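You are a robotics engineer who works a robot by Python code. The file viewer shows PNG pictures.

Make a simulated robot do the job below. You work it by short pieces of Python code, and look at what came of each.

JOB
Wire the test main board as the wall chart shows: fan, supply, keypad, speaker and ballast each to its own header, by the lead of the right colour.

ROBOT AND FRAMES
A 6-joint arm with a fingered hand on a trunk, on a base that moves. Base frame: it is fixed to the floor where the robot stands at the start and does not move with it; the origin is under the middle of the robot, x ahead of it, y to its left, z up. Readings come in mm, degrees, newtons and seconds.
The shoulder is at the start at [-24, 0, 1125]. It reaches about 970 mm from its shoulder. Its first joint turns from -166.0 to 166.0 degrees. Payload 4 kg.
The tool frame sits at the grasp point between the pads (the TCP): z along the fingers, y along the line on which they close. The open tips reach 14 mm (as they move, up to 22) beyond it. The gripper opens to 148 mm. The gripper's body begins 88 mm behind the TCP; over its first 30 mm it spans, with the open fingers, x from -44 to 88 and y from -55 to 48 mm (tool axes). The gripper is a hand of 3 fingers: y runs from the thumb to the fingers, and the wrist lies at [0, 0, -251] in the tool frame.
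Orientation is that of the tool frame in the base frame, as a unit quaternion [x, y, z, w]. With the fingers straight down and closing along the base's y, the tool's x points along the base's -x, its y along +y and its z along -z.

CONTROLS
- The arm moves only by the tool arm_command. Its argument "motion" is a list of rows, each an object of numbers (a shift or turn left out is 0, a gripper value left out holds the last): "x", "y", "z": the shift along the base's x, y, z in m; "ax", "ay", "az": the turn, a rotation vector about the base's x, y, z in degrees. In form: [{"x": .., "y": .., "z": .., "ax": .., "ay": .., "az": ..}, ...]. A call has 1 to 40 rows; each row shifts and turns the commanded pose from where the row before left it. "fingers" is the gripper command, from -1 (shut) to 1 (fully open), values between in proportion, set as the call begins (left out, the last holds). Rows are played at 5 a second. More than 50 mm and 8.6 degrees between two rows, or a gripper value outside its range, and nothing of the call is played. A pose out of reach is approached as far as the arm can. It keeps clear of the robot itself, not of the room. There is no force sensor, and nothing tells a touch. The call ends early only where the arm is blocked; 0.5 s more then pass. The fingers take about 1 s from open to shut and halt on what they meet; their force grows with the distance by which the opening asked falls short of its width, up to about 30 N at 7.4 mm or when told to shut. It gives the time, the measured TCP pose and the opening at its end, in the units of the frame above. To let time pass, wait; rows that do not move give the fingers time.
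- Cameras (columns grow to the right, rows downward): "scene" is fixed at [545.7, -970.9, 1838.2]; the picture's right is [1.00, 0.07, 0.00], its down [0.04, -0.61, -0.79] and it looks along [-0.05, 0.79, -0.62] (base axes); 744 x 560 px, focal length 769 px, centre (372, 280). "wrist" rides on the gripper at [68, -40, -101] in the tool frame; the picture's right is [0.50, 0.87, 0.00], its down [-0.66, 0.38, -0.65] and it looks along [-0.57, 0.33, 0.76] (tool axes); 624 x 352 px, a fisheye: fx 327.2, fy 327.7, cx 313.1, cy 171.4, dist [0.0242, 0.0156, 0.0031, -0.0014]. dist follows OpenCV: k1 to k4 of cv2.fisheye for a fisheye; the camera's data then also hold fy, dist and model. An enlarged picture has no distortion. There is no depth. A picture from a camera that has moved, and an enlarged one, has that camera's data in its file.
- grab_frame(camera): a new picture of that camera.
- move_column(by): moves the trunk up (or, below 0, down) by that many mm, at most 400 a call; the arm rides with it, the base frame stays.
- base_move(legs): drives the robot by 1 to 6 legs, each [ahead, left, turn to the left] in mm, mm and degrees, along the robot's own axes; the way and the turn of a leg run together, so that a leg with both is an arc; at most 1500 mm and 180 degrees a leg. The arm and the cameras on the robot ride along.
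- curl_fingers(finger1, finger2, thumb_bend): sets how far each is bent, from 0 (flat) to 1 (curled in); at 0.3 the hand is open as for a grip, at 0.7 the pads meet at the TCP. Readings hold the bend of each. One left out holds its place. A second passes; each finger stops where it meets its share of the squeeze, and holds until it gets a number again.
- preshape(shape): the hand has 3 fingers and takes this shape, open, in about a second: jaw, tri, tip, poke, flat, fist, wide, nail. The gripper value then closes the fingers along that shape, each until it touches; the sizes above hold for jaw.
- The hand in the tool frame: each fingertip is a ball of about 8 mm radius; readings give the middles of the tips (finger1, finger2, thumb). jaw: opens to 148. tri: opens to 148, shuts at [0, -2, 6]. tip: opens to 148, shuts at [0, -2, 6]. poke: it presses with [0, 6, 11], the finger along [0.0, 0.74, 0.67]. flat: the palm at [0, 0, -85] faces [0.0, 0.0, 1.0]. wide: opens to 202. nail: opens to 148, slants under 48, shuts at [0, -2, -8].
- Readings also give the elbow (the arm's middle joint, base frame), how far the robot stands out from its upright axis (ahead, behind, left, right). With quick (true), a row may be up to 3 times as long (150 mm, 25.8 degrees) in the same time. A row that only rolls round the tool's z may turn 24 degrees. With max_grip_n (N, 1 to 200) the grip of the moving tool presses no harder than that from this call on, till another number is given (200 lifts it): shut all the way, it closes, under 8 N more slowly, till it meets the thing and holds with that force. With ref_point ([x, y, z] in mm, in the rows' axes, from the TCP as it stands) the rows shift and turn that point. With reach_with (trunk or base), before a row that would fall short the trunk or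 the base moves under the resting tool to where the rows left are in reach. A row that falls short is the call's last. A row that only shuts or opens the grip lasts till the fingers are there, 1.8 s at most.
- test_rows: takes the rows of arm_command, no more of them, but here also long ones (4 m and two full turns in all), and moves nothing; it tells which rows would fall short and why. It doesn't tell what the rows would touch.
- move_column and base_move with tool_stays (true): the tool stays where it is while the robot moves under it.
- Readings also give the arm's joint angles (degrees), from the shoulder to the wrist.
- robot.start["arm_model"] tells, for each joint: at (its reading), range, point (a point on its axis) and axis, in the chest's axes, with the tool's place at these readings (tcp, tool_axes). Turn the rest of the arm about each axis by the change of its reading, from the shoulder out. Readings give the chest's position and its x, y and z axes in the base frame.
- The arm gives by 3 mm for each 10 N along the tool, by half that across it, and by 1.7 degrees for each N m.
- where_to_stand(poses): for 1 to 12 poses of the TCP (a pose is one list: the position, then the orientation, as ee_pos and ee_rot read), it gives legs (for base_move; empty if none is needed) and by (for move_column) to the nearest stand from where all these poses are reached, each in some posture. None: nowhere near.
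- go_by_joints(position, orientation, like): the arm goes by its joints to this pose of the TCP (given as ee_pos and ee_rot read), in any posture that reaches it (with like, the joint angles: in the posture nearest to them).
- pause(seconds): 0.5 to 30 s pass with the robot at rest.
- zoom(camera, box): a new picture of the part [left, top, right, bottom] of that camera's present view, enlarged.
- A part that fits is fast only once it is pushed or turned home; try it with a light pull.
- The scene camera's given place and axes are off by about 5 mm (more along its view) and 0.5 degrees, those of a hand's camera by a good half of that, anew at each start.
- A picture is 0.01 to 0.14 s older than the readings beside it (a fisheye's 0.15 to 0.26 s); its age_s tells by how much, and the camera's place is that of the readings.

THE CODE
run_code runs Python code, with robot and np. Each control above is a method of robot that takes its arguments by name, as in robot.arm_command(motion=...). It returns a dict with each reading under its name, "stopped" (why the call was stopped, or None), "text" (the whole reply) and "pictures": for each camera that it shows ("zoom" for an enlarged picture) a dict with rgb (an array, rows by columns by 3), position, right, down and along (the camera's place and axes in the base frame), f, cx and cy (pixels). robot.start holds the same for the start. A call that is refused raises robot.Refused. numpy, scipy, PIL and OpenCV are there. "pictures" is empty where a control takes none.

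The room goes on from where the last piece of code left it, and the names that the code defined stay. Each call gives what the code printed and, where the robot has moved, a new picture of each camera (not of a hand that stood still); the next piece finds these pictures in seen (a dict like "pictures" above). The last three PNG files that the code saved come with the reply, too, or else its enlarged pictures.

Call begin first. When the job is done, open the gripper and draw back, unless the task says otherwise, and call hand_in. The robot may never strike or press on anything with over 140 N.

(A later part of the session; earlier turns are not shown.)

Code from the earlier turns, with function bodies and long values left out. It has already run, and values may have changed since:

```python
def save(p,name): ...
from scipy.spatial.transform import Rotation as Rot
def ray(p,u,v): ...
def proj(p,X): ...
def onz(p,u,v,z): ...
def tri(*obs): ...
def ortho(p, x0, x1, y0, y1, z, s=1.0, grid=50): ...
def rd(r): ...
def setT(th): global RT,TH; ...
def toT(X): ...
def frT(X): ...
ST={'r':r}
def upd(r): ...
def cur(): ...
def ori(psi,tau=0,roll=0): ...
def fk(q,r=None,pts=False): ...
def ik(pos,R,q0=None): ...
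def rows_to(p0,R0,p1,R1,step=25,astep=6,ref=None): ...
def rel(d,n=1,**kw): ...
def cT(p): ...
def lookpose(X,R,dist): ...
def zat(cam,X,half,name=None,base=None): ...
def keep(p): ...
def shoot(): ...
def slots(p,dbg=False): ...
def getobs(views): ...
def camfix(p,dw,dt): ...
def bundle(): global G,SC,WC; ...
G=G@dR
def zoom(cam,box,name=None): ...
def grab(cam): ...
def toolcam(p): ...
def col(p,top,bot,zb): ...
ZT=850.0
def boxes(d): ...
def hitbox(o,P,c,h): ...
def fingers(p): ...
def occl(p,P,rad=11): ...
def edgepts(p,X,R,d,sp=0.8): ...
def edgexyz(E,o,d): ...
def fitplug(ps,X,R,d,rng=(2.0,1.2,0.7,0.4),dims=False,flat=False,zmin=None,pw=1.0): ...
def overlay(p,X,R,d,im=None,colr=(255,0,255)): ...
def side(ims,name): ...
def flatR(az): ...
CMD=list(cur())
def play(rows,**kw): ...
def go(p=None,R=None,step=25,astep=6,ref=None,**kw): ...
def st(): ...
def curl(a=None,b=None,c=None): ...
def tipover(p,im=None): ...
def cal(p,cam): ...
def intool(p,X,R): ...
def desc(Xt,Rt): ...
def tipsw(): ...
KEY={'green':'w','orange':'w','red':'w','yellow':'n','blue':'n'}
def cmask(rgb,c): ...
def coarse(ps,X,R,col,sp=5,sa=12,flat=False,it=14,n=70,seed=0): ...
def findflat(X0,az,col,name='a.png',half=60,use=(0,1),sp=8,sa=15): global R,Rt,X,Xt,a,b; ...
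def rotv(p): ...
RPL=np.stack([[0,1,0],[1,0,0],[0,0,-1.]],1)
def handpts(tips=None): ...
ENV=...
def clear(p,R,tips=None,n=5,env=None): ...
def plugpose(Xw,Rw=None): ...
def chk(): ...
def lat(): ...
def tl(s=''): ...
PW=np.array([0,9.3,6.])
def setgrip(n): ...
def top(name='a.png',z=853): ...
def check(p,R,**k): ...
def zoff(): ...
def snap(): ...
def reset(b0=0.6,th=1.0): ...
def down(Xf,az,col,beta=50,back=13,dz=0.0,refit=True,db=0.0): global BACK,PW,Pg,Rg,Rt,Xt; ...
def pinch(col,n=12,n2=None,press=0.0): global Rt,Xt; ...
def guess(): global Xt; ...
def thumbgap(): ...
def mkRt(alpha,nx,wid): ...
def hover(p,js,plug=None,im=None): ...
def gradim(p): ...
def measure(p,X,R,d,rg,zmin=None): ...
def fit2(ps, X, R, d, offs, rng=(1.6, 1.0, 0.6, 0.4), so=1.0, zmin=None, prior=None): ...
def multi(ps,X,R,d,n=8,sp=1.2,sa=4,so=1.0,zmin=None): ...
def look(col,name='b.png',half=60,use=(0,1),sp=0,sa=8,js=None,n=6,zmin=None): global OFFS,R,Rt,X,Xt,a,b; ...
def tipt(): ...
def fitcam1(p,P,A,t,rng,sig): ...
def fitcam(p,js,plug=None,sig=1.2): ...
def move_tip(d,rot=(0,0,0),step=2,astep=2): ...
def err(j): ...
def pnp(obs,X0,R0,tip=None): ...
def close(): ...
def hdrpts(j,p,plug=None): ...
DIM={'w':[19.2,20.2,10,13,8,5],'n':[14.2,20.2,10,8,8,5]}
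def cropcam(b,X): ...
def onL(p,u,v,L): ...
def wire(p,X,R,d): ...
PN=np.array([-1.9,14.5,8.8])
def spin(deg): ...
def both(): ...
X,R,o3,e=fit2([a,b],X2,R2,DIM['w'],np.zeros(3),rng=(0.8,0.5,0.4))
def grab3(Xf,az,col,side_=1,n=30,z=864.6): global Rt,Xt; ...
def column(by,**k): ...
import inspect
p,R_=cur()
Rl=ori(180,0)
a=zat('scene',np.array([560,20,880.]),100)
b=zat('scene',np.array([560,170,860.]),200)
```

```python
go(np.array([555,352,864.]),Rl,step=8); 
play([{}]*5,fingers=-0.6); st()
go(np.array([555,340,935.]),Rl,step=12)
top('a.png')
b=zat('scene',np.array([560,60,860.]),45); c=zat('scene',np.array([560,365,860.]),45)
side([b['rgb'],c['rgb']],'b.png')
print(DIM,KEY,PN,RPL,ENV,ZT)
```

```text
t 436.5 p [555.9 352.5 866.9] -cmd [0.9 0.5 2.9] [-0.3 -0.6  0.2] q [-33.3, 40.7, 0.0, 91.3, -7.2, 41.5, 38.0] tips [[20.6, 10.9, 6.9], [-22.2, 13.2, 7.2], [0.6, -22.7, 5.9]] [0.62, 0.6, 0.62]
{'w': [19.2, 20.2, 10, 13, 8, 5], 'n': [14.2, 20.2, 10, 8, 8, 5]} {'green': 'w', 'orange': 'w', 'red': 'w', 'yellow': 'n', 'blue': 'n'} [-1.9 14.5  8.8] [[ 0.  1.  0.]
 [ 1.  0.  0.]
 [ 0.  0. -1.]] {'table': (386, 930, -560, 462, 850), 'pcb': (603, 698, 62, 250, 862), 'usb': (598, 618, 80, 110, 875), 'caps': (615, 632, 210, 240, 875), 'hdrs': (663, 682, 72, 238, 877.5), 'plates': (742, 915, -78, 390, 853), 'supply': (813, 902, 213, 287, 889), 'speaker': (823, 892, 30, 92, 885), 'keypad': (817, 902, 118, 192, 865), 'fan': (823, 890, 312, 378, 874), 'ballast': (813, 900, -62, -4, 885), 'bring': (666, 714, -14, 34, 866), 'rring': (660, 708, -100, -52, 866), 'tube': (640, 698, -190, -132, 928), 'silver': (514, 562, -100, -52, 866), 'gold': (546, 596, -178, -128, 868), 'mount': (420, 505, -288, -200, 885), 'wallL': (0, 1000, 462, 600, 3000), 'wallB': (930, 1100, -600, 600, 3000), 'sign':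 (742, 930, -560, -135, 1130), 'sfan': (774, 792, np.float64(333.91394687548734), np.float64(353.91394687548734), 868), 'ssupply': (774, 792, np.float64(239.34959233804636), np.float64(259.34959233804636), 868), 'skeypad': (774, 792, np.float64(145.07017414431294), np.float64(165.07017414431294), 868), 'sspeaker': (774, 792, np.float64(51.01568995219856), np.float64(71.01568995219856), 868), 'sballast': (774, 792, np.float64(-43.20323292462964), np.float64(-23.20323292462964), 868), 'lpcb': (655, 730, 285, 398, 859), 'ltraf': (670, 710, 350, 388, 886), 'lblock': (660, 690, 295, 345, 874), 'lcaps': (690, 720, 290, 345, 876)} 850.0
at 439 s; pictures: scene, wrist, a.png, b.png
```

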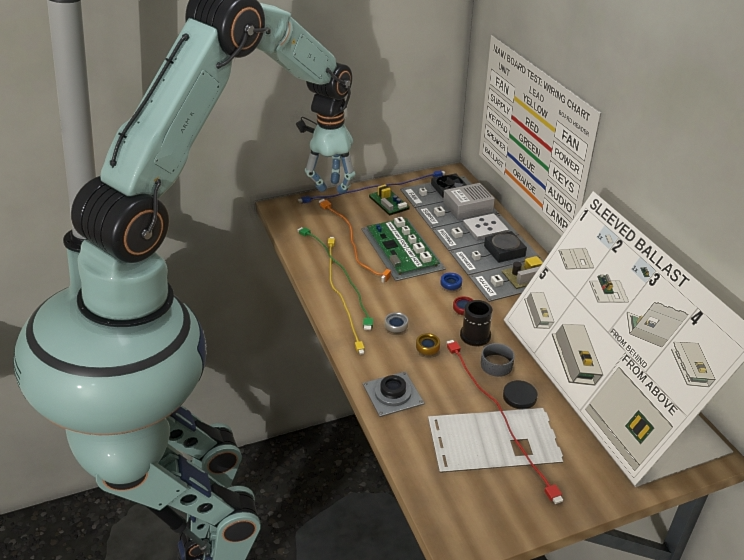

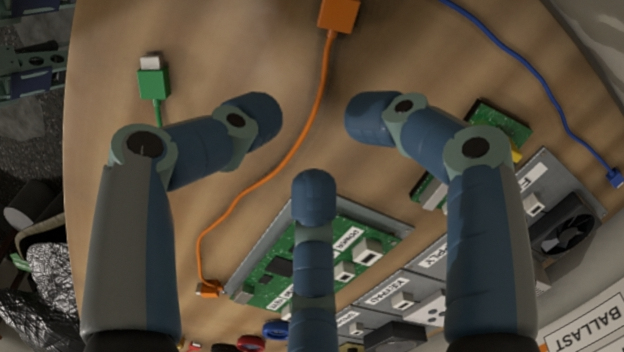

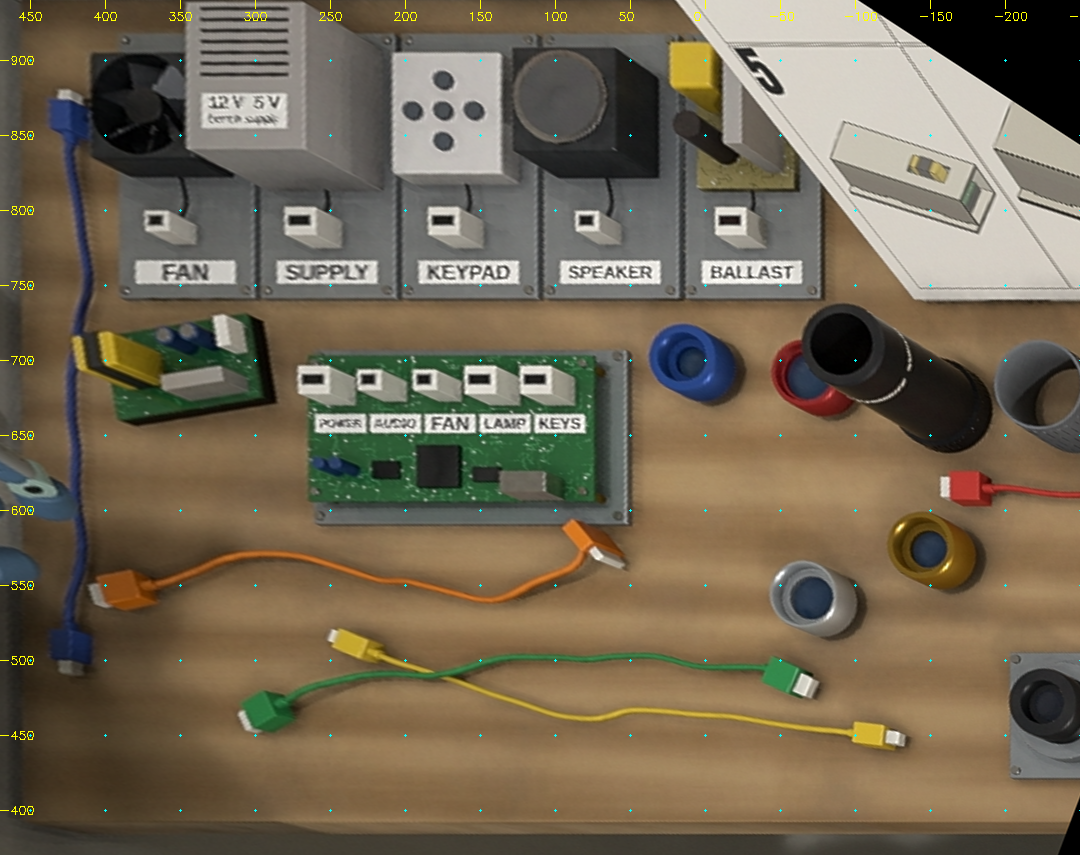

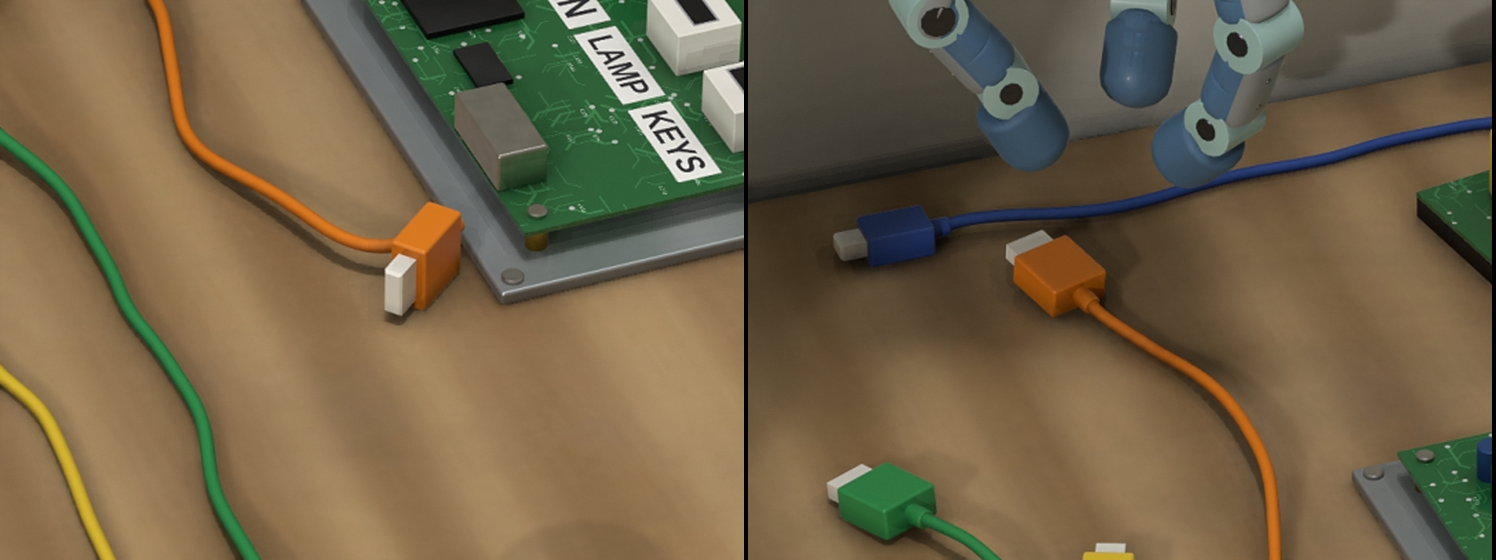

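```python
RZ=Rot.from_euler('z',-120,degrees=True).as_matrix()
def oriv(psi,tau=0,roll=0): return ori(psi,tau,roll)@RZ
def curlv(pinch=None,third=None): return curl(third,pinch,pinch)
def tipsv(bp,b3):
    rr=lambda b: np.interp(b,[0.3,0.45,0.6,0.64,0.68,0.72,0.76,0.8,0.865,1.0],[82,56,26,19,12,4.6,-3,-10,-16,-28]); zz=lambda b: np.interp(b,[0.68,0.72,0.76,0.8,0.865,1.0],[6,3.4,-3,-10,-15,-39])
    return [[rr(b)*np.cos(np.radians(a)),rr(b)*np.sin(np.radians(a)),zz(b)] for b,a in((b3,30),(bp,150),(bp,-90))]
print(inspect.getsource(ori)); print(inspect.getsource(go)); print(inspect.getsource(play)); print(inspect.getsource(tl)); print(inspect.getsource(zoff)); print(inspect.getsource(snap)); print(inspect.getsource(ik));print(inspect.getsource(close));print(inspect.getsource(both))
Xf=np.array([545,392,855.2]); az=105
PWv=RZ.T@np.array([0,9.3,6.])
Rg=oriv(az,50); P=Xf-13*flatR(az)[:,2]; P[2]=859.6
check(P-Rg@PWv,Rg,tips=tipsv(0.61,0.45))
for j in (9,5,0,4):
    for al in (40,20,0):
        Ri=oriv(180,-al); P=G[j]+[0,0,14]; print(j,al,end=' '); check(P-Ri@PWv,Ri,tips=tipsv(0.63,0.8),n=3)
```

```text
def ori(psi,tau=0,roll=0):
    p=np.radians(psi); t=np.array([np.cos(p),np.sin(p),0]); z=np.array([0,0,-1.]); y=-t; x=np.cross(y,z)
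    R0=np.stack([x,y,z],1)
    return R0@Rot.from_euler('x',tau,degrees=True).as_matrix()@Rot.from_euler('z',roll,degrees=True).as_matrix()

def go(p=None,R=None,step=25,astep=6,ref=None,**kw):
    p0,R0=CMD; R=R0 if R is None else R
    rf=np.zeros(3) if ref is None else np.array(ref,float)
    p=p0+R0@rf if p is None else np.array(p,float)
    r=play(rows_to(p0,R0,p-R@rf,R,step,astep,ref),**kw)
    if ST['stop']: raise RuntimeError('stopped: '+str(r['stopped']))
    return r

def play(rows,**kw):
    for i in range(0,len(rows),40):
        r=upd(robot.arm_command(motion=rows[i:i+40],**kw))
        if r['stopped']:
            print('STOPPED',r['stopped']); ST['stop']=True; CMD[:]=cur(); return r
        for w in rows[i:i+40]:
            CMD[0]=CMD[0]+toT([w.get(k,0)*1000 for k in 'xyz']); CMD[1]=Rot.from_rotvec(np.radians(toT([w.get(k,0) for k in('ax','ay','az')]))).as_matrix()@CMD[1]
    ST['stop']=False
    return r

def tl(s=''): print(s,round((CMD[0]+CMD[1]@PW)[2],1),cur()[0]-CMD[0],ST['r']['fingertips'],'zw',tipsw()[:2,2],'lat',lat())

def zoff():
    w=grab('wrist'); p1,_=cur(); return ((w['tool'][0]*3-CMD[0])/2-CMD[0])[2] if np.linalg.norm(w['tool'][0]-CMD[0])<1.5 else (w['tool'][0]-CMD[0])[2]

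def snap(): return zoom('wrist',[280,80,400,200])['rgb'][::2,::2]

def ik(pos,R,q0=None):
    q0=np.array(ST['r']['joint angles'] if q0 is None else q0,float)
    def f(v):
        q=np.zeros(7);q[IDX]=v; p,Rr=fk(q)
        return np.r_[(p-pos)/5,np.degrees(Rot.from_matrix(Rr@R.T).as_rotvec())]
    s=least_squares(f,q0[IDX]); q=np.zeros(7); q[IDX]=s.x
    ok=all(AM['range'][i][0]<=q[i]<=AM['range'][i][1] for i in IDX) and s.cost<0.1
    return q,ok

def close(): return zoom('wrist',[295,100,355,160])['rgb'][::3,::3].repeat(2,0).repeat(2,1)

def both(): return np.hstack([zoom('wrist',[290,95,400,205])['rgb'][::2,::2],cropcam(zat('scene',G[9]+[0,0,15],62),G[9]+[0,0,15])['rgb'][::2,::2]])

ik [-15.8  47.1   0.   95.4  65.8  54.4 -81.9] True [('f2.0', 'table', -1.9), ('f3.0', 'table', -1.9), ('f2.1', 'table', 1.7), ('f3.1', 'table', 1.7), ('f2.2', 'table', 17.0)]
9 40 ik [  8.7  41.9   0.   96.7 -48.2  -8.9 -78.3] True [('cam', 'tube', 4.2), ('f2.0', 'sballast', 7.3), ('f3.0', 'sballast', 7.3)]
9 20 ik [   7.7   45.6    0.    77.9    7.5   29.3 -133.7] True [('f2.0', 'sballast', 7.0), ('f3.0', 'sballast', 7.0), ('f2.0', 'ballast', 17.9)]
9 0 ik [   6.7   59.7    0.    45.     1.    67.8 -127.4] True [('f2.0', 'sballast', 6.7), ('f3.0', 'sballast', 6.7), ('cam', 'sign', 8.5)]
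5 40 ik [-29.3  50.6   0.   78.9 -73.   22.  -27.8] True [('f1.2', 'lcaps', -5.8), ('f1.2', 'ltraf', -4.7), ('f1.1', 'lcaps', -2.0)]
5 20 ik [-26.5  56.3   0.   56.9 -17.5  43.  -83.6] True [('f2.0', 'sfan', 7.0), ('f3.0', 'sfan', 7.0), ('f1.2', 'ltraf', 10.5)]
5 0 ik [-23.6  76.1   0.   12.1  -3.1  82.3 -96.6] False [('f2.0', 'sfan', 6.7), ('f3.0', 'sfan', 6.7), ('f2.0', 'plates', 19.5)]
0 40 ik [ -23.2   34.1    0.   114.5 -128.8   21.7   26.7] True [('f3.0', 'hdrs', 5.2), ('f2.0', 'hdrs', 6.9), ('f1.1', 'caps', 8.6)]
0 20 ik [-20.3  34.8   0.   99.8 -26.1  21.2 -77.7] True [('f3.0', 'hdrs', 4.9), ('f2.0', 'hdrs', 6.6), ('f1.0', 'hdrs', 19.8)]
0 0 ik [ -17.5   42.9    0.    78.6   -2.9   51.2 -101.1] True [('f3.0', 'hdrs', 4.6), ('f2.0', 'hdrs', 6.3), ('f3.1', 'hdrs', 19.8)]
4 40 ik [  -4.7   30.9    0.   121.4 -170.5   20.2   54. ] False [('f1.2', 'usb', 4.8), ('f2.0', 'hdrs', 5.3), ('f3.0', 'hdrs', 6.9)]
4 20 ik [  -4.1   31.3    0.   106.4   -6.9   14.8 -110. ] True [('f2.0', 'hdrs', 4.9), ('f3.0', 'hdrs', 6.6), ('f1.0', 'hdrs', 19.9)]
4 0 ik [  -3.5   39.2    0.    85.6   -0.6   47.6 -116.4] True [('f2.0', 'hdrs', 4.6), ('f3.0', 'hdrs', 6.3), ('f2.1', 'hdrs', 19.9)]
at 439 s; pictures: none, as the robot has not moved
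```

```python
def tipsV(): return (np.array(ST['r']['fingertips'])@RZ)[[1,2,0]]@np.eye(3) if False else (RZ@np.array(ST['r']['fingertips']).T).T[[1,2,0]]
def tv(s=''):
    T=tipsV(); d=T[0]-T[1]
    print(s,'t',ST['r']['t'],'z',round((CMD[0]+CMD[1]@PW)[2],1),'off',cur()[0]-CMD[0],'tips',np.round(T,1).tolist(),'gap',round(np.linalg.norm(d)-16,1),'skew',round(np.degrees(np.arctan2(d[1],d[0])),1),'zw',tipsw()[1:,2])
setgrip(6); curl(0.45,0.58,0.58)
PW=PWv
Rg=oriv(105,50); P=Xf-13*flatR(105)[:,2]; P[2]=859.6
go(P+[0,-10,60],Rg,ref=PW,step=15); go(P+[0,0,25],Rg,ref=PW,step=12); tv()
Xf,az=findflat(Xf,105,'orange',sp=8,sa=15)
```

```text
t 444.4 z 884.6 off [-1.9  0.9 -0.3] tips [[27.6, 16.0, 5.7], [-27.9, 15.9, 5.9], [0.4, -54.4, 5.9]] gap 39.5 skew 0.2 zw [879.4 879.2]
flat [541.3 386.7 858.7] az 108.5 (164, 0.075)
at 444 s; pictures: scene, wrist, a.png
```

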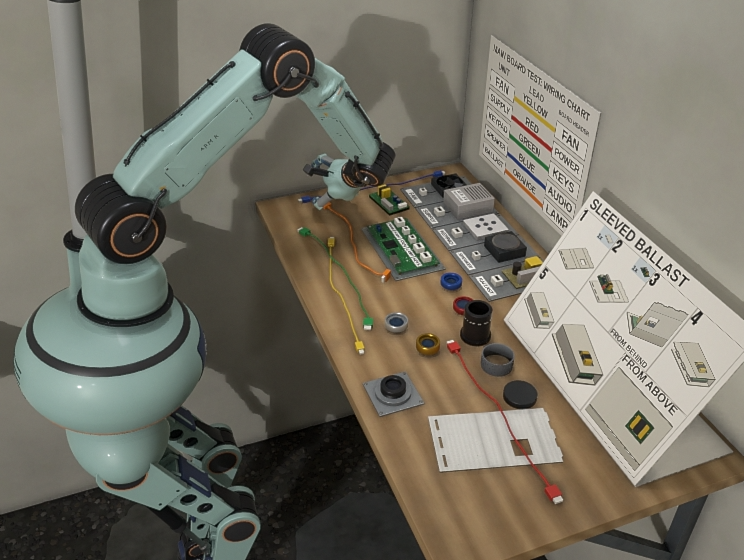

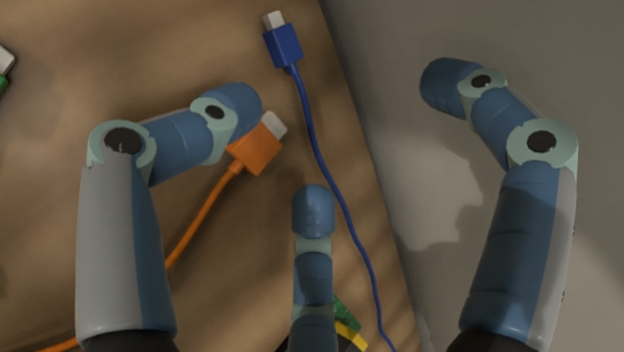

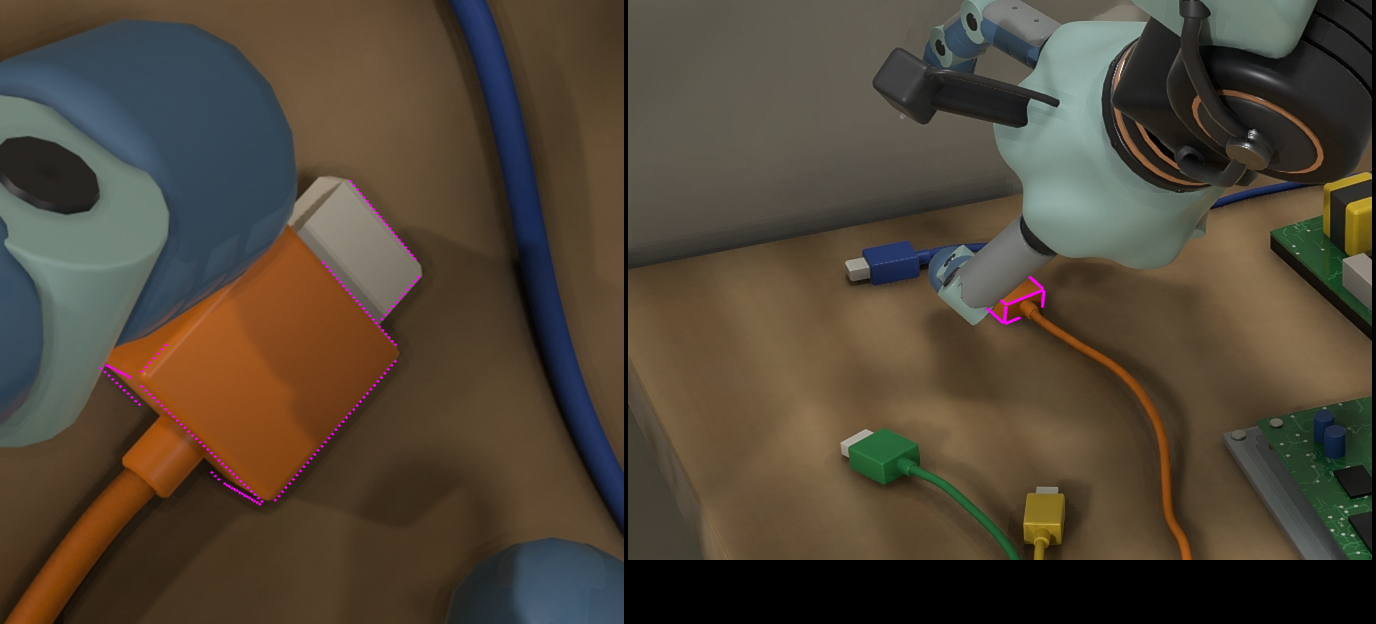

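```python
look('orange',sp=1,sa=8,use=(0,1)); 
look('orange',name='c.png',sp=0,use=(0,),zmin=850)
```

```text
plug [541.8 387.5 857.8] nose [-0.338, 0.917, 0.213] wid [0.928, 0.362, -0.09] offs [-0.1  0.7  1.4] [np.float64(73.9), np.float64(50.1)]
plug in tool [-19.4 -16.   29.5] alpha -27.3 nose x 46.4 width [-0.496, 0.857, 0.144]
  tip in plug [  1.  -67.8  47.3]
  tip in plug [ 28.  -27.5 -10.6]
  tip in plug [-26.9 -21.2  -5.4]
plug [541.9 387.6 857.6] nose [-0.34, 0.914, 0.22] wid [0.927, 0.366, -0.087] offs [0. 0. 0.] [np.float64(67.8)]
plug in tool [-19.5 -15.9  29.7] alpha -27.5 nose x 46.8 width [-0.491, 0.859, 0.144]
  tip in plug [  1.2 -67.7  47.7]
  tip in plug [ 27.9 -27.7 -10.5]
  tip in plug [-27.  -21.5  -5.2]
at 444 s; pictures: b.png, c.png
```

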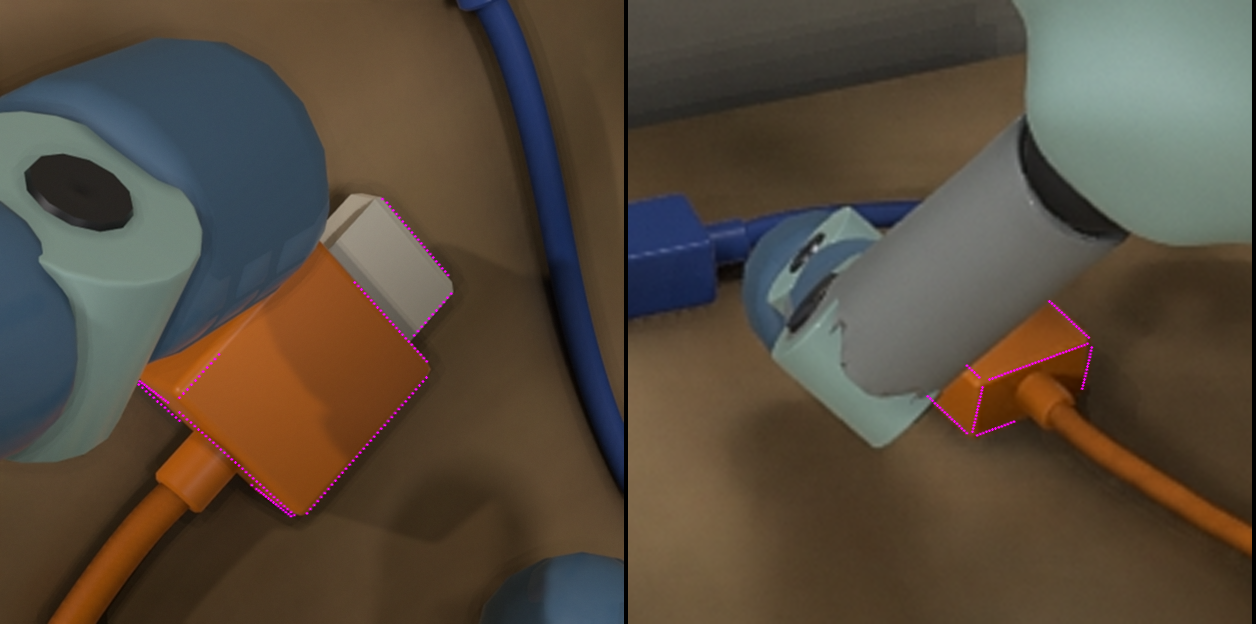

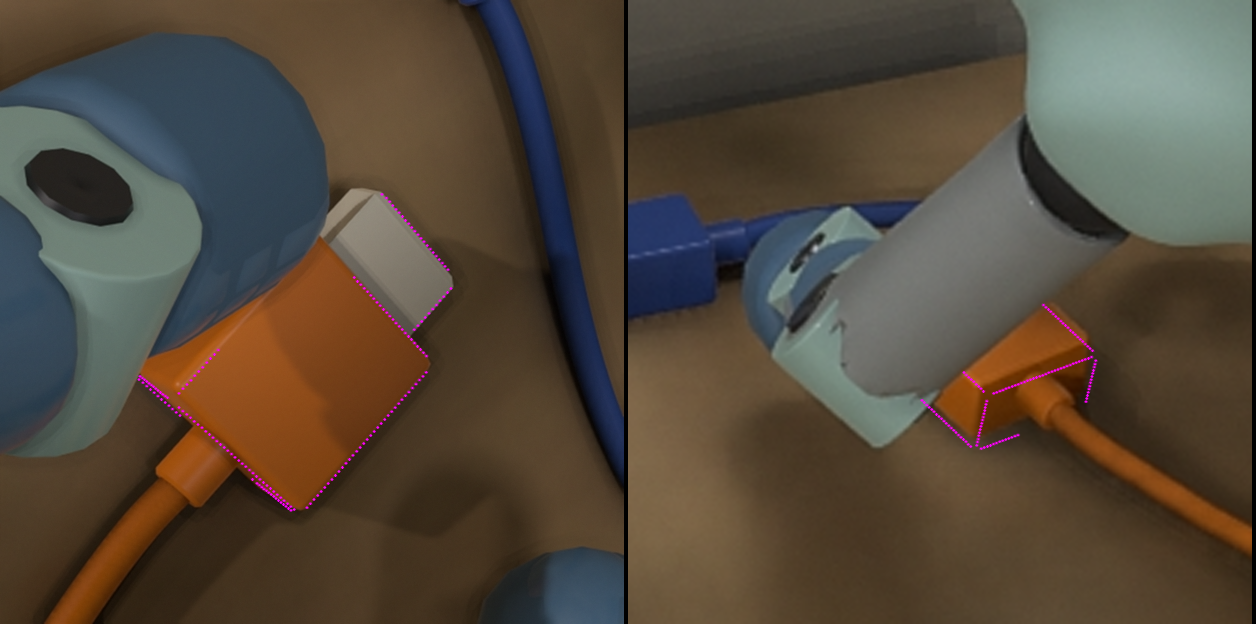

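```python
Xw,Rw=X.copy(),R.copy()
Xf=np.array([541.8,387.8,859]); az=110.2; BACK=12
Rg=oriv(az,50); Pg=Xf-BACK*flatR(az)[:,2]; Pg[2]=859.6
go(Pg+[0,0,11],Rg,ref=PW,step=12); o=[cur()[0]-CMD[0]]
go(Pg+[0,0,7],Rg,ref=PW,step=6); o.append(cur()[0]-CMD[0]); curlv(0.605); go(Pg+[0,0,3.5],Rg,ref=PW); o.append(cur()[0]-CMD[0]); print(np.round(o,1))
go(Pg+[0,0,-1.0]-0.8*np.mean(o,0),Rg,ref=PW,step=3); tv('down')
Xt,Rt=intool(grab('wrist'),Xw,Rw); look('orange',use=(0,),name='a.png')
setgrip(6); curlv(0.7); tv('curl'); upd(robot.pause(seconds=1.0)); tv('wait')
look('orange',use=(0,),sp=1.5,sa=5)
```

```text
[[-3.   0.8 -1.7]
 [-1.9 -0.2 -0.5]
 [-0.5 -0.1 -0.8]]
down t 448.2 z 859.4 off [-3.9 -0.7  2.1] tips [[23.5, 13.3, 5.4], [-22.1, 12.4, 4.7], [0.4, -54.4, 5.9]] gap 29.6 skew 1.2 zw [858.8 859.9]
plug [542. 388. 857.] nose [-0.327, 0.928, 0.178] wid [0.941, 0.337, -0.027] offs [0. 0. 0.] [np.float64(101.5)]
plug in tool [-6.  -0.9 18.1] alpha -31.1 nose x 41.0 width [-0.52, 0.854, 0.012]
  tip in plug [ -3.4 -48.   37.9]
  tip in plug [ 21.3  -5.2 -13.8]
  tip in plug [-24.3  -5.3 -14. ]
curl t 449.8 z 859.4 off [-2.8 -1.2  1.2] tips [[19.8, 11.8, 6.2], [-21.0, 12.1, 4.7], [0.4, -54.4, 5.9]] gap 24.8 skew -0.5 zw [858.6 859.3]
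wait t 450.8 z 859.4 off [-2.4 -1.1  1. ] tips [[18.6, 11.3, 6.1], [-20.0, 12.2, 5.2], [0.4, -54.4, 5.9]] gap 22.5 skew -1.3 zw [858.7 858.7]
plug [542.  388.1 857.2] nose [-0.327, 0.928, 0.18] wid [0.941, 0.337, -0.029] offs [0. 0. 0.] [np.float64(88.0)]
plug in tool [-4.9 -1.  18.1] alpha -31.4 nose x 41.1 width [-0.521, 0.853, 0.012]
  tip in plug [ -2.8 -47.2  37.4]
  tip in plug [ 17.   -5.3 -12.6]
  tip in plug [-21.5  -4.5 -14.3]
at 451 s; pictures: scene, wrist, a.png, b.png
```

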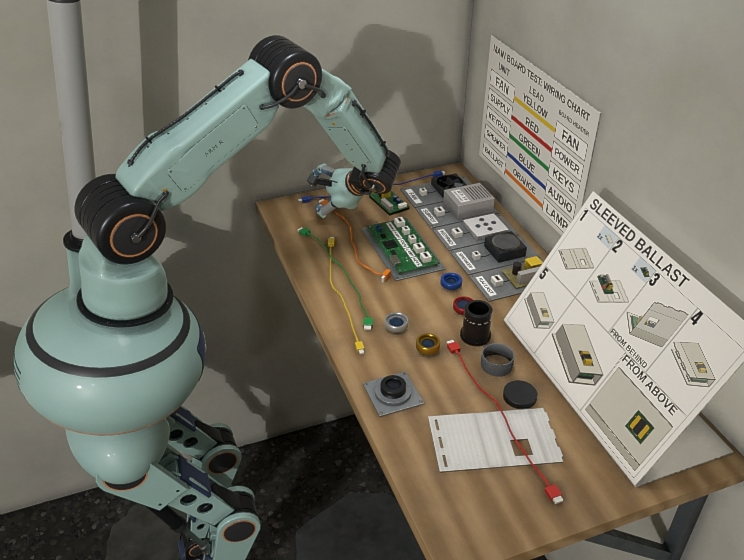

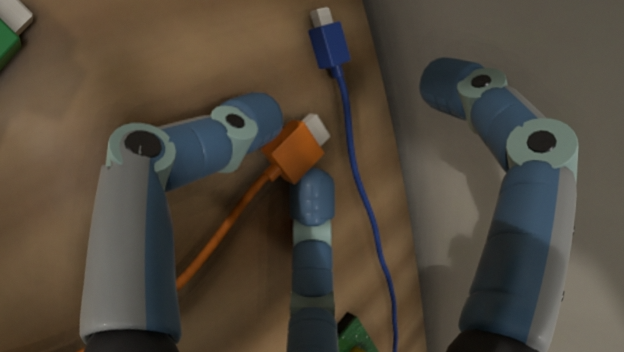

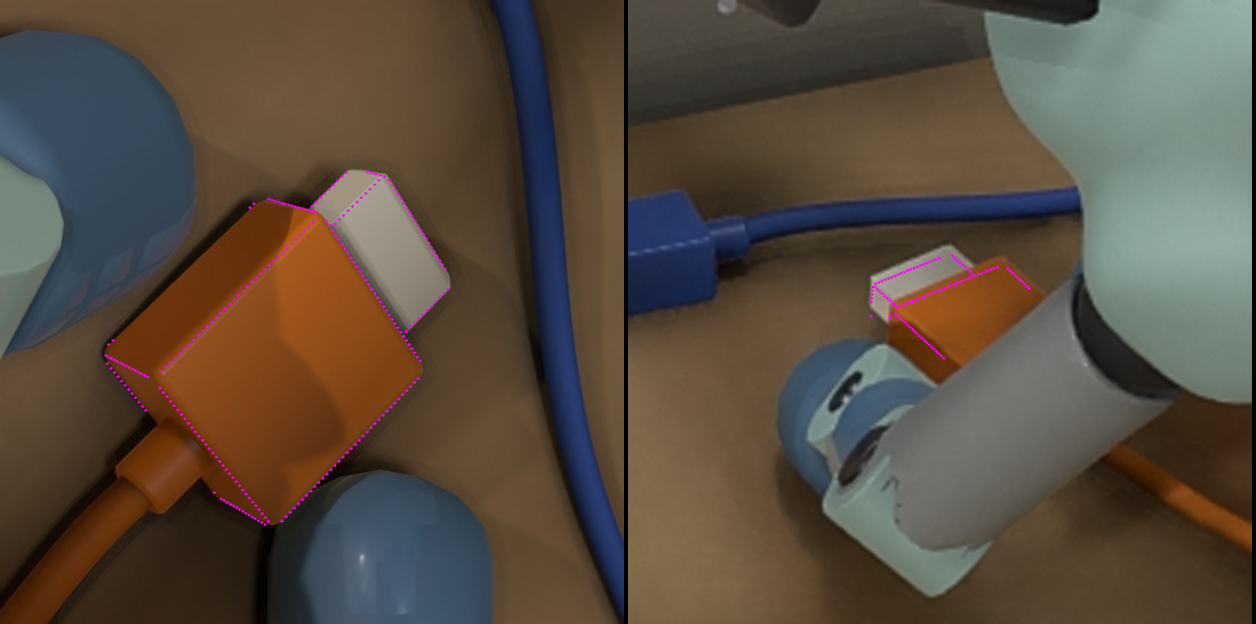

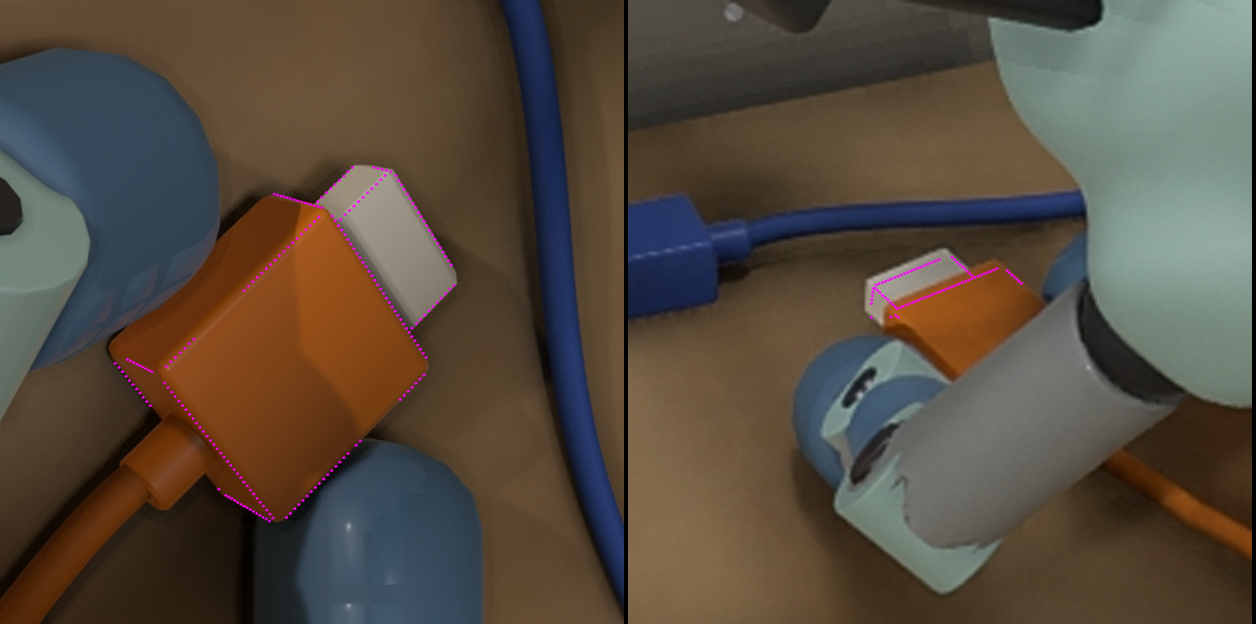

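```python
def descv():
    Rv=RZ@Rt; a=Rv[:,2]; print('V: alpha',round(np.degrees(np.arctan2(-a[1],a[2])),1),'nose x',round(np.degrees(np.arcsin(a[0])),1),'roll',round(np.degrees(np.arcsin(Rv[:,0]@np.cross([1,0,0],a)/np.linalg.norm(np.cross([1,0,0],a)))),1),'tips in plug',[np.round((np.array(t)-Xt)@Rt,1).tolist() for t in ST['r']['fingertips']])
def snap(): return zoom('wrist',[245,90,365,210])['rgb'][::2,::2]
ims=[]
setgrip(9); tv('9N'); upd(robot.pause(seconds=0.5)); tv(); ims.append(snap())
for k in range(3):
    rel([0,0,1.5],2); tv('up'); 
ims.append(snap())
rel([0,0,6],2); tv('up'); ims.append(snap())
side(ims,'c.png')
look('orange',use=(0,),sp=2,sa=7); descv()
```

```text
9N t 451.2 z 859.4 off [-2.6 -1.1  0.9] tips [[16.4, 11.3, 6.7], [-20.0, 12.2, 5.2], [0.4, -54.4, 5.9]] gap 20.5 skew -1.5 zw [858.3 858.6]
 t 451.7 z 859.4 off [-2.6 -1.1  0.9] tips [[16.4, 11.3, 6.7], [-20.0, 12.2, 5.2], [0.4, -54.4, 5.9]] gap 20.5 skew -1.5 zw [858.3 858.6]
up t 452.4 z 860.9 off [-2.4 -1.1 -0.3] tips [[16.4, 11.3, 6.7], [-20.0, 10.8, 6.2], [0.4, -54.4, 5.9]] gap 20.4 skew 0.7 zw [858.7 859.3]
up t 453.1 z 862.4 off [-1.7 -0.2 -0.7] tips [[16.4, 11.3, 6.7], [-20.0, 10.8, 6.2], [0.4, -54.4, 5.9]] gap 20.4 skew 0.7 zw [859.8 860.4]
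up t 453.6 z 863.9 off [-1.4  0.4 -1.7] tips [[16.4, 11.3, 6.7], [-21.0, 11.9, 6.0], [0.4, -54.4, 5.9]] gap 21.4 skew -0.9 zw [860.3 860.2]
up t 454.3 z 869.9 off [-2.3  1.3 -1.9] tips [[16.4, 11.3, 6.7], [-21.0, 11.9, 6.0], [0.4, -54.4, 5.9]] gap 21.4 skew -0.9 zw [866.1 865.9]
plug [539.5 389.4 857. ] nose [-0.307, 0.931, 0.197] wid [0.95, 0.313, 0.002] offs [0. 0. 0.] [np.float64(68.8)]
plug in tool [-7.6 -5.6 22.8] alpha -33.5 nose x 41.2 width [-0.518, 0.855, -0.023]
  tip in plug [  0.5 -53.1  39. ]
  tip in plug [ 17.9 -11.2 -11.1]
  tip in plug [-19.5 -11.6 -13.1]
V: alpha 51.1 nose x 1.8 roll 0.3 tips in plug [[0.5, -53.1, 39.0], [17.9, -11.2, -11.1], [-19.5, -11.6, -13.1]]
at 454 s; pictures: scene, wrist, c.png, b.png
```

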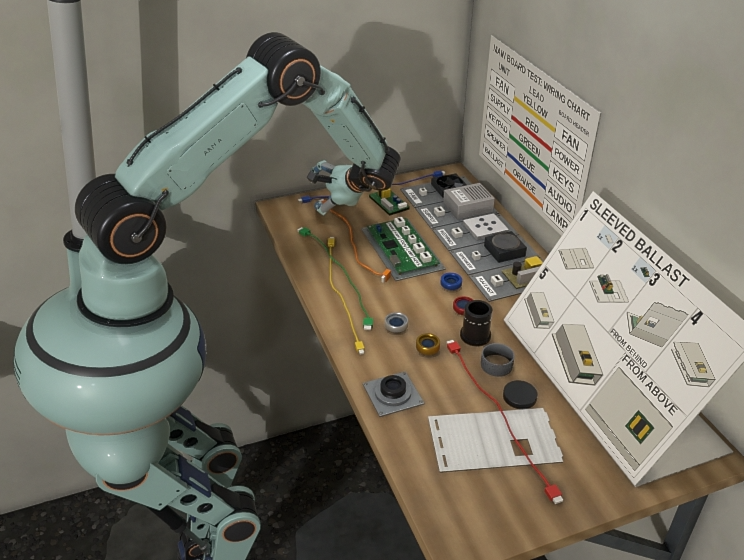

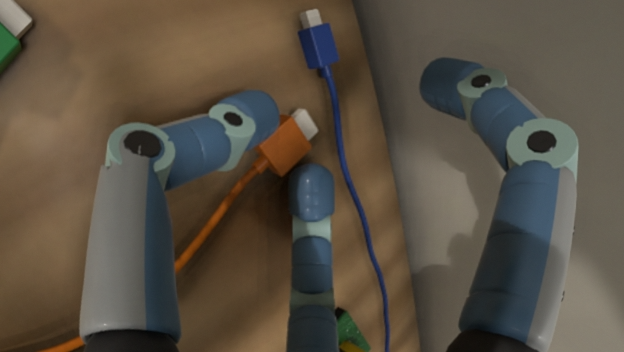

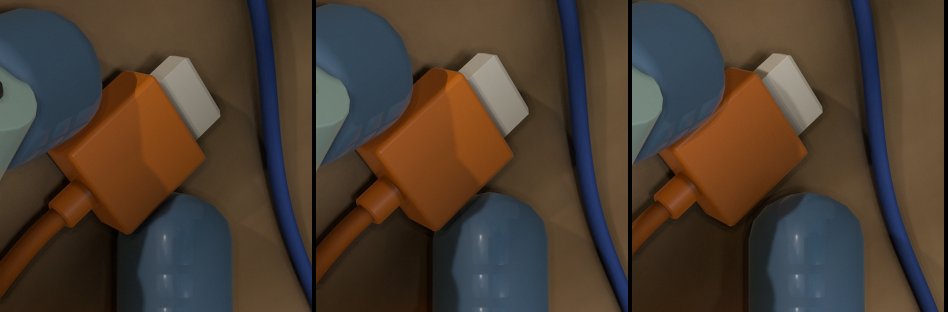

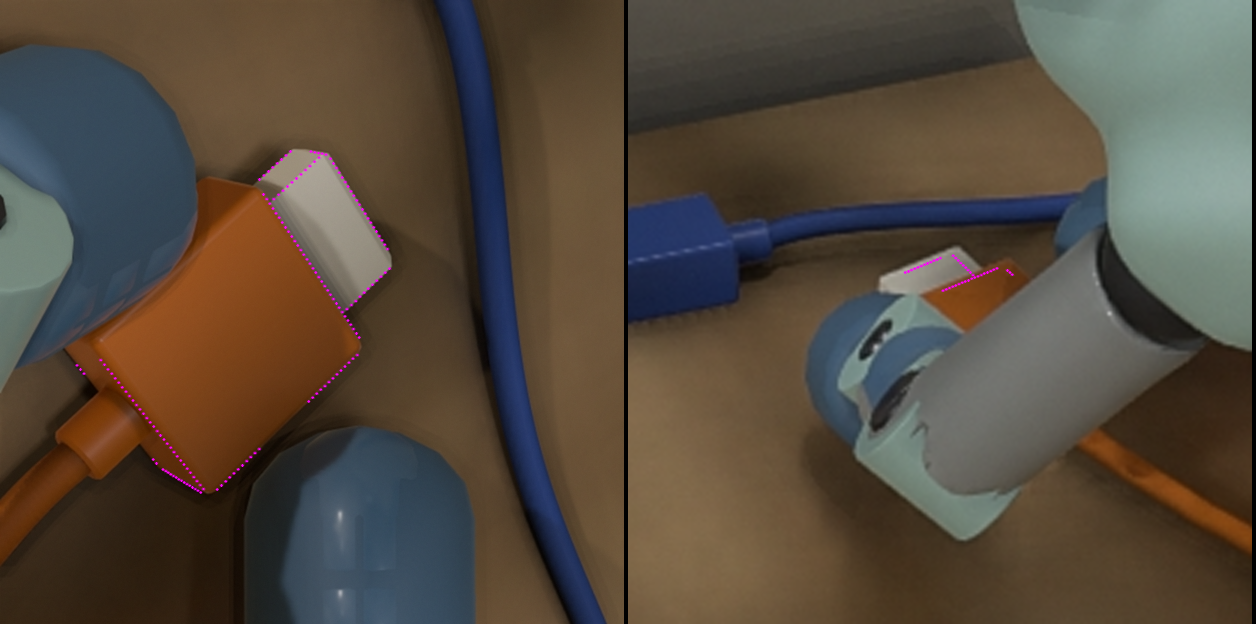

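```python
Xw,Rw=X.copy(),R.copy()
d=1.2*R[:,2]+0.8*R[:,0]; d[2]=0
p=CMD[0]+CMD[1]@PW+d
go([p[0],p[1],864],oriv(108.5,50),ref=PW,step=3); tv()
go([p[0],p[1],861.3],None,ref=PW,step=1.5); tv()
Xt,Rt=intool(grab('wrist'),Xw,Rw); look('orange',use=(0,),name='a.png'); descv()
setgrip(15); curlv(0.7); tv('curl'); upd(robot.pause(seconds=0.5)); tv('wait')
ims=[snap()]
for k in range(2):
    rel([0,0,2.5],2); tv('up'); 
ims.append(snap())
rel([0,0,8],2); tv('up'); ims.append(snap())
side(ims,'c.png')
look('orange',use=(0,),sp=2,sa=7); descv()
```

```text
t 455.2 z 864.0 off [-1.4  0.5 -1.1] tips [[16.4, 11.3, 6.7], [-21.0, 11.9, 6.0], [0.4, -54.4, 5.9]] gap 21.4 skew -0.9 zw [861.  860.9]
 t 455.9 z 861.3 off [-1.8  0.3  0.1] tips [[16.4, 11.3, 6.7], [-21.0, 11.9, 6.0], [0.4, -54.4, 5.9]] gap 21.4 skew -0.9 zw [859.5 859.4]
plug [540.8 388.8 856.6] nose [-0.306, 0.932, 0.192] wid [0.95, 0.311, 0.003] offs [0. 0. 0.] [np.float64(78.9)]
plug in tool [-3.6 -4.5 18.2] alpha -32.0 nose x 42.0 width [-0.503, 0.864, -0.006]
  tip in plug [  2.3 -47.2  38.7]
  tip in plug [ 18.6  -5.2 -11.7]
  tip in plug [-18.8  -5.4 -12.8]
V: alpha 50.9 nose x 0.4 roll 0.1 tips in plug [[2.3, -47.2, 38.7], [18.6, -5.2, -11.7], [-18.8, -5.4, -12.8]]
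curl t 457.3 z 861.3 off [-1.3  0.2 -0.3] tips [[14.6, 7.9, 10.1], [-15.2, 9.5, 9.7], [0.4, -54.4, 5.9]] gap 13.8 skew -3.1 zw [859.6 858.5]
wait t 457.8 z 861.3 off [-1.3  0.2 -0.3] tips [[14.6, 7.9, 10.1], [-15.2, 9.5, 9.7], [0.4, -54.4, 5.9]] gap 13.8 skew -3.1 zw [859.6 858.5]
up t 458.5 z 863.8 off [-1.3 -0.  -1.9] tips [[14.4, 7.8, 9.7], [-16.2, 9.3, 9.1], [0.4, -54.4, 5.9]] gap 14.7 skew -2.9 zw [860.8 859.8]
up t 459.2 z 866.3 off [-1.8  0.1 -1.1] tips [[14.4, 7.8, 9.7], [-16.2, 9.3, 9.1], [0.4, -54.4, 5.9]] gap 14.7 skew -2.9 zw [864.1 863.1]
up t 459.9 z 874.3 off [-2.1  0.4 -1.4] tips [[14.4, 7.8, 9.7], [-16.2, 9.3, 9.1], [0.4, -54.4, 5.9]] gap 14.7 skew -2.9 zw [871.8 870.8]
plug [539.  392.4 867.9] nose [-0.346, 0.925, 0.155] wid [0.937, 0.348, 0.015] offs [0. 0. 0.] [np.float64(56.8)]
plug in tool [-2.3 -3.4 21.7] alpha -27.7 nose x 42.0 width [-0.474, 0.88, 0.019]
  tip in plug [  3.6 -50.2  33.2]
  tip in plug [ 15.9  -6.3 -11.6]
  tip in plug [-14.8  -5.9 -12.1]
V: alpha 48.8 nose x -2.0 roll 0.3 tips in plug [[3.6, -50.2, 33.2], [15.9, -6.3, -11.6], [-14.8, -5.9, -12.1]]
at 460 s; pictures: scene, wrist, a.png, c.png, b.png
```

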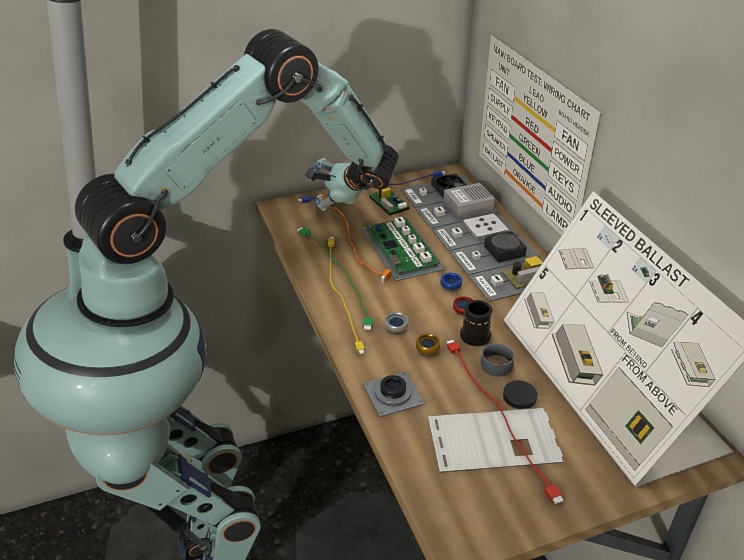

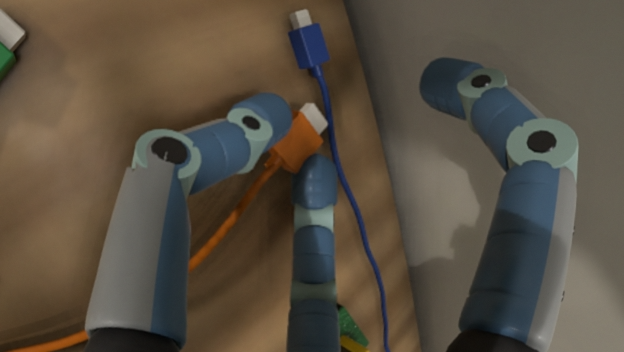

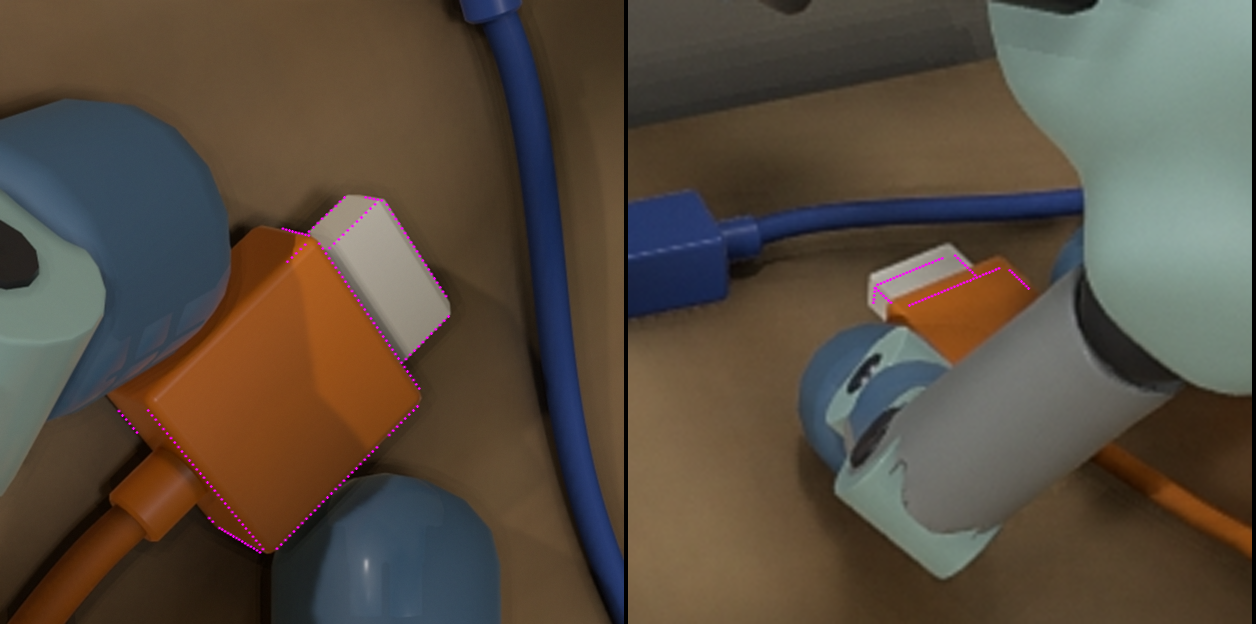

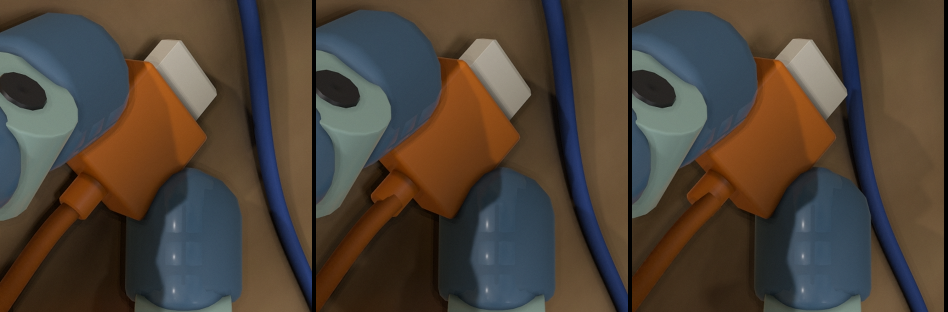

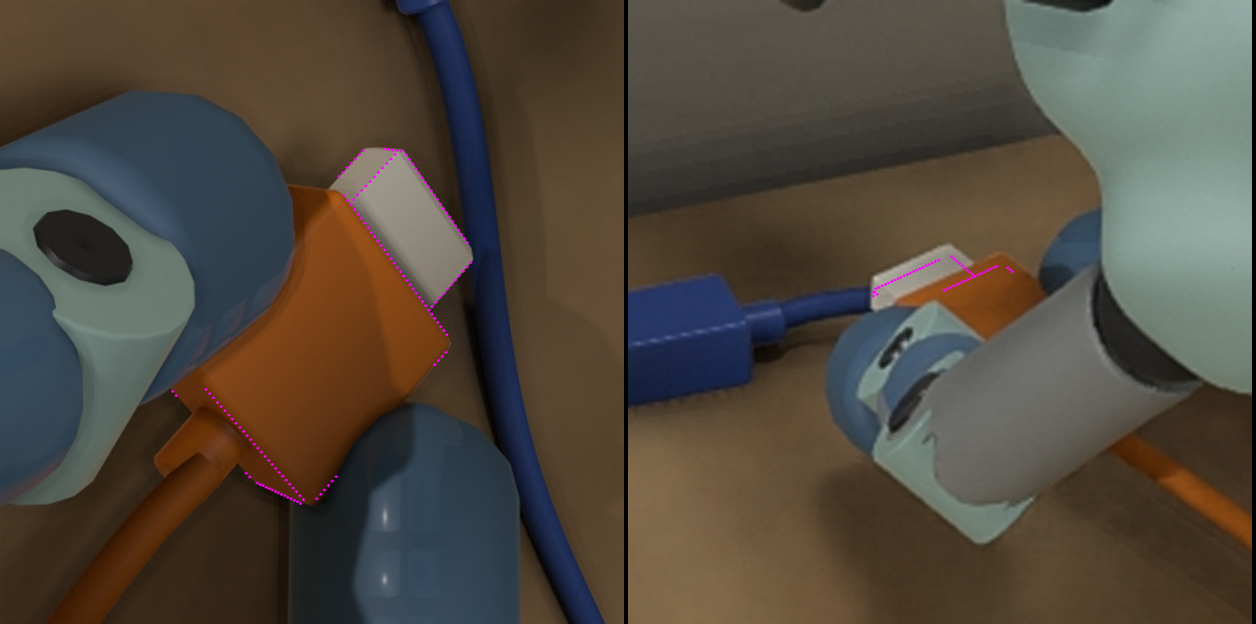

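```python
def snap(): return zoom('wrist',[245,90,365,210])['rgb'][::2,::2]
ims=[snap()]
curl(0.8,None,None); tv('tuck'); ims.append(snap())
upd(robot.pause(seconds=2)); tv(); ims.append(snap()); side(ims,'c.png')
look('orange',use=(0,),sp=1.5,sa=5); descv()
r=ST['r']; print(r['bend'],r['gripper_width'])
```

```text
tuck t 461.1 z 874.3 off [-2.2  0.4 -1.8] tips [[14.4, 7.8, 9.7], [-16.2, 9.3, 9.1], [-1.1, -25.0, 3.5]] gap 14.7 skew -2.9 zw [871.4 870.4]
 t 463.1 z 874.3 off [-2.2  0.4 -1.8] tips [[14.4, 7.8, 9.7], [-16.2, 9.3, 9.1], [0.8, -23.3, 2.8]] gap 14.7 skew -2.9 zw [871.4 870.4]
plug [538.7 392.2 867.7] nose [-0.353, 0.92, 0.171] wid [0.934, 0.356, 0.012] offs [0. 0. 0.] [np.float64(55.9)]
plug in tool [-2.2 -3.5 21.5] alpha -28.1 nose x 42.9 width [-0.472, 0.881, 0.027]
  tip in plug [  3.2 -31.7   8.4]
  tip in plug [ 16.   -6.3 -11.5]
  tip in plug [-14.7  -5.8 -11.8]
V: alpha 49.7 nose x -2.4 roll 0.0 tips in plug [[3.2, -31.7, 8.4], [16.0, -6.3, -11.5], [-14.7, -5.8, -11.8]]
[0.63, 0.64, 0.67] 22.5
at 463 s; pictures: scene, wrist, c.png, b.png
```

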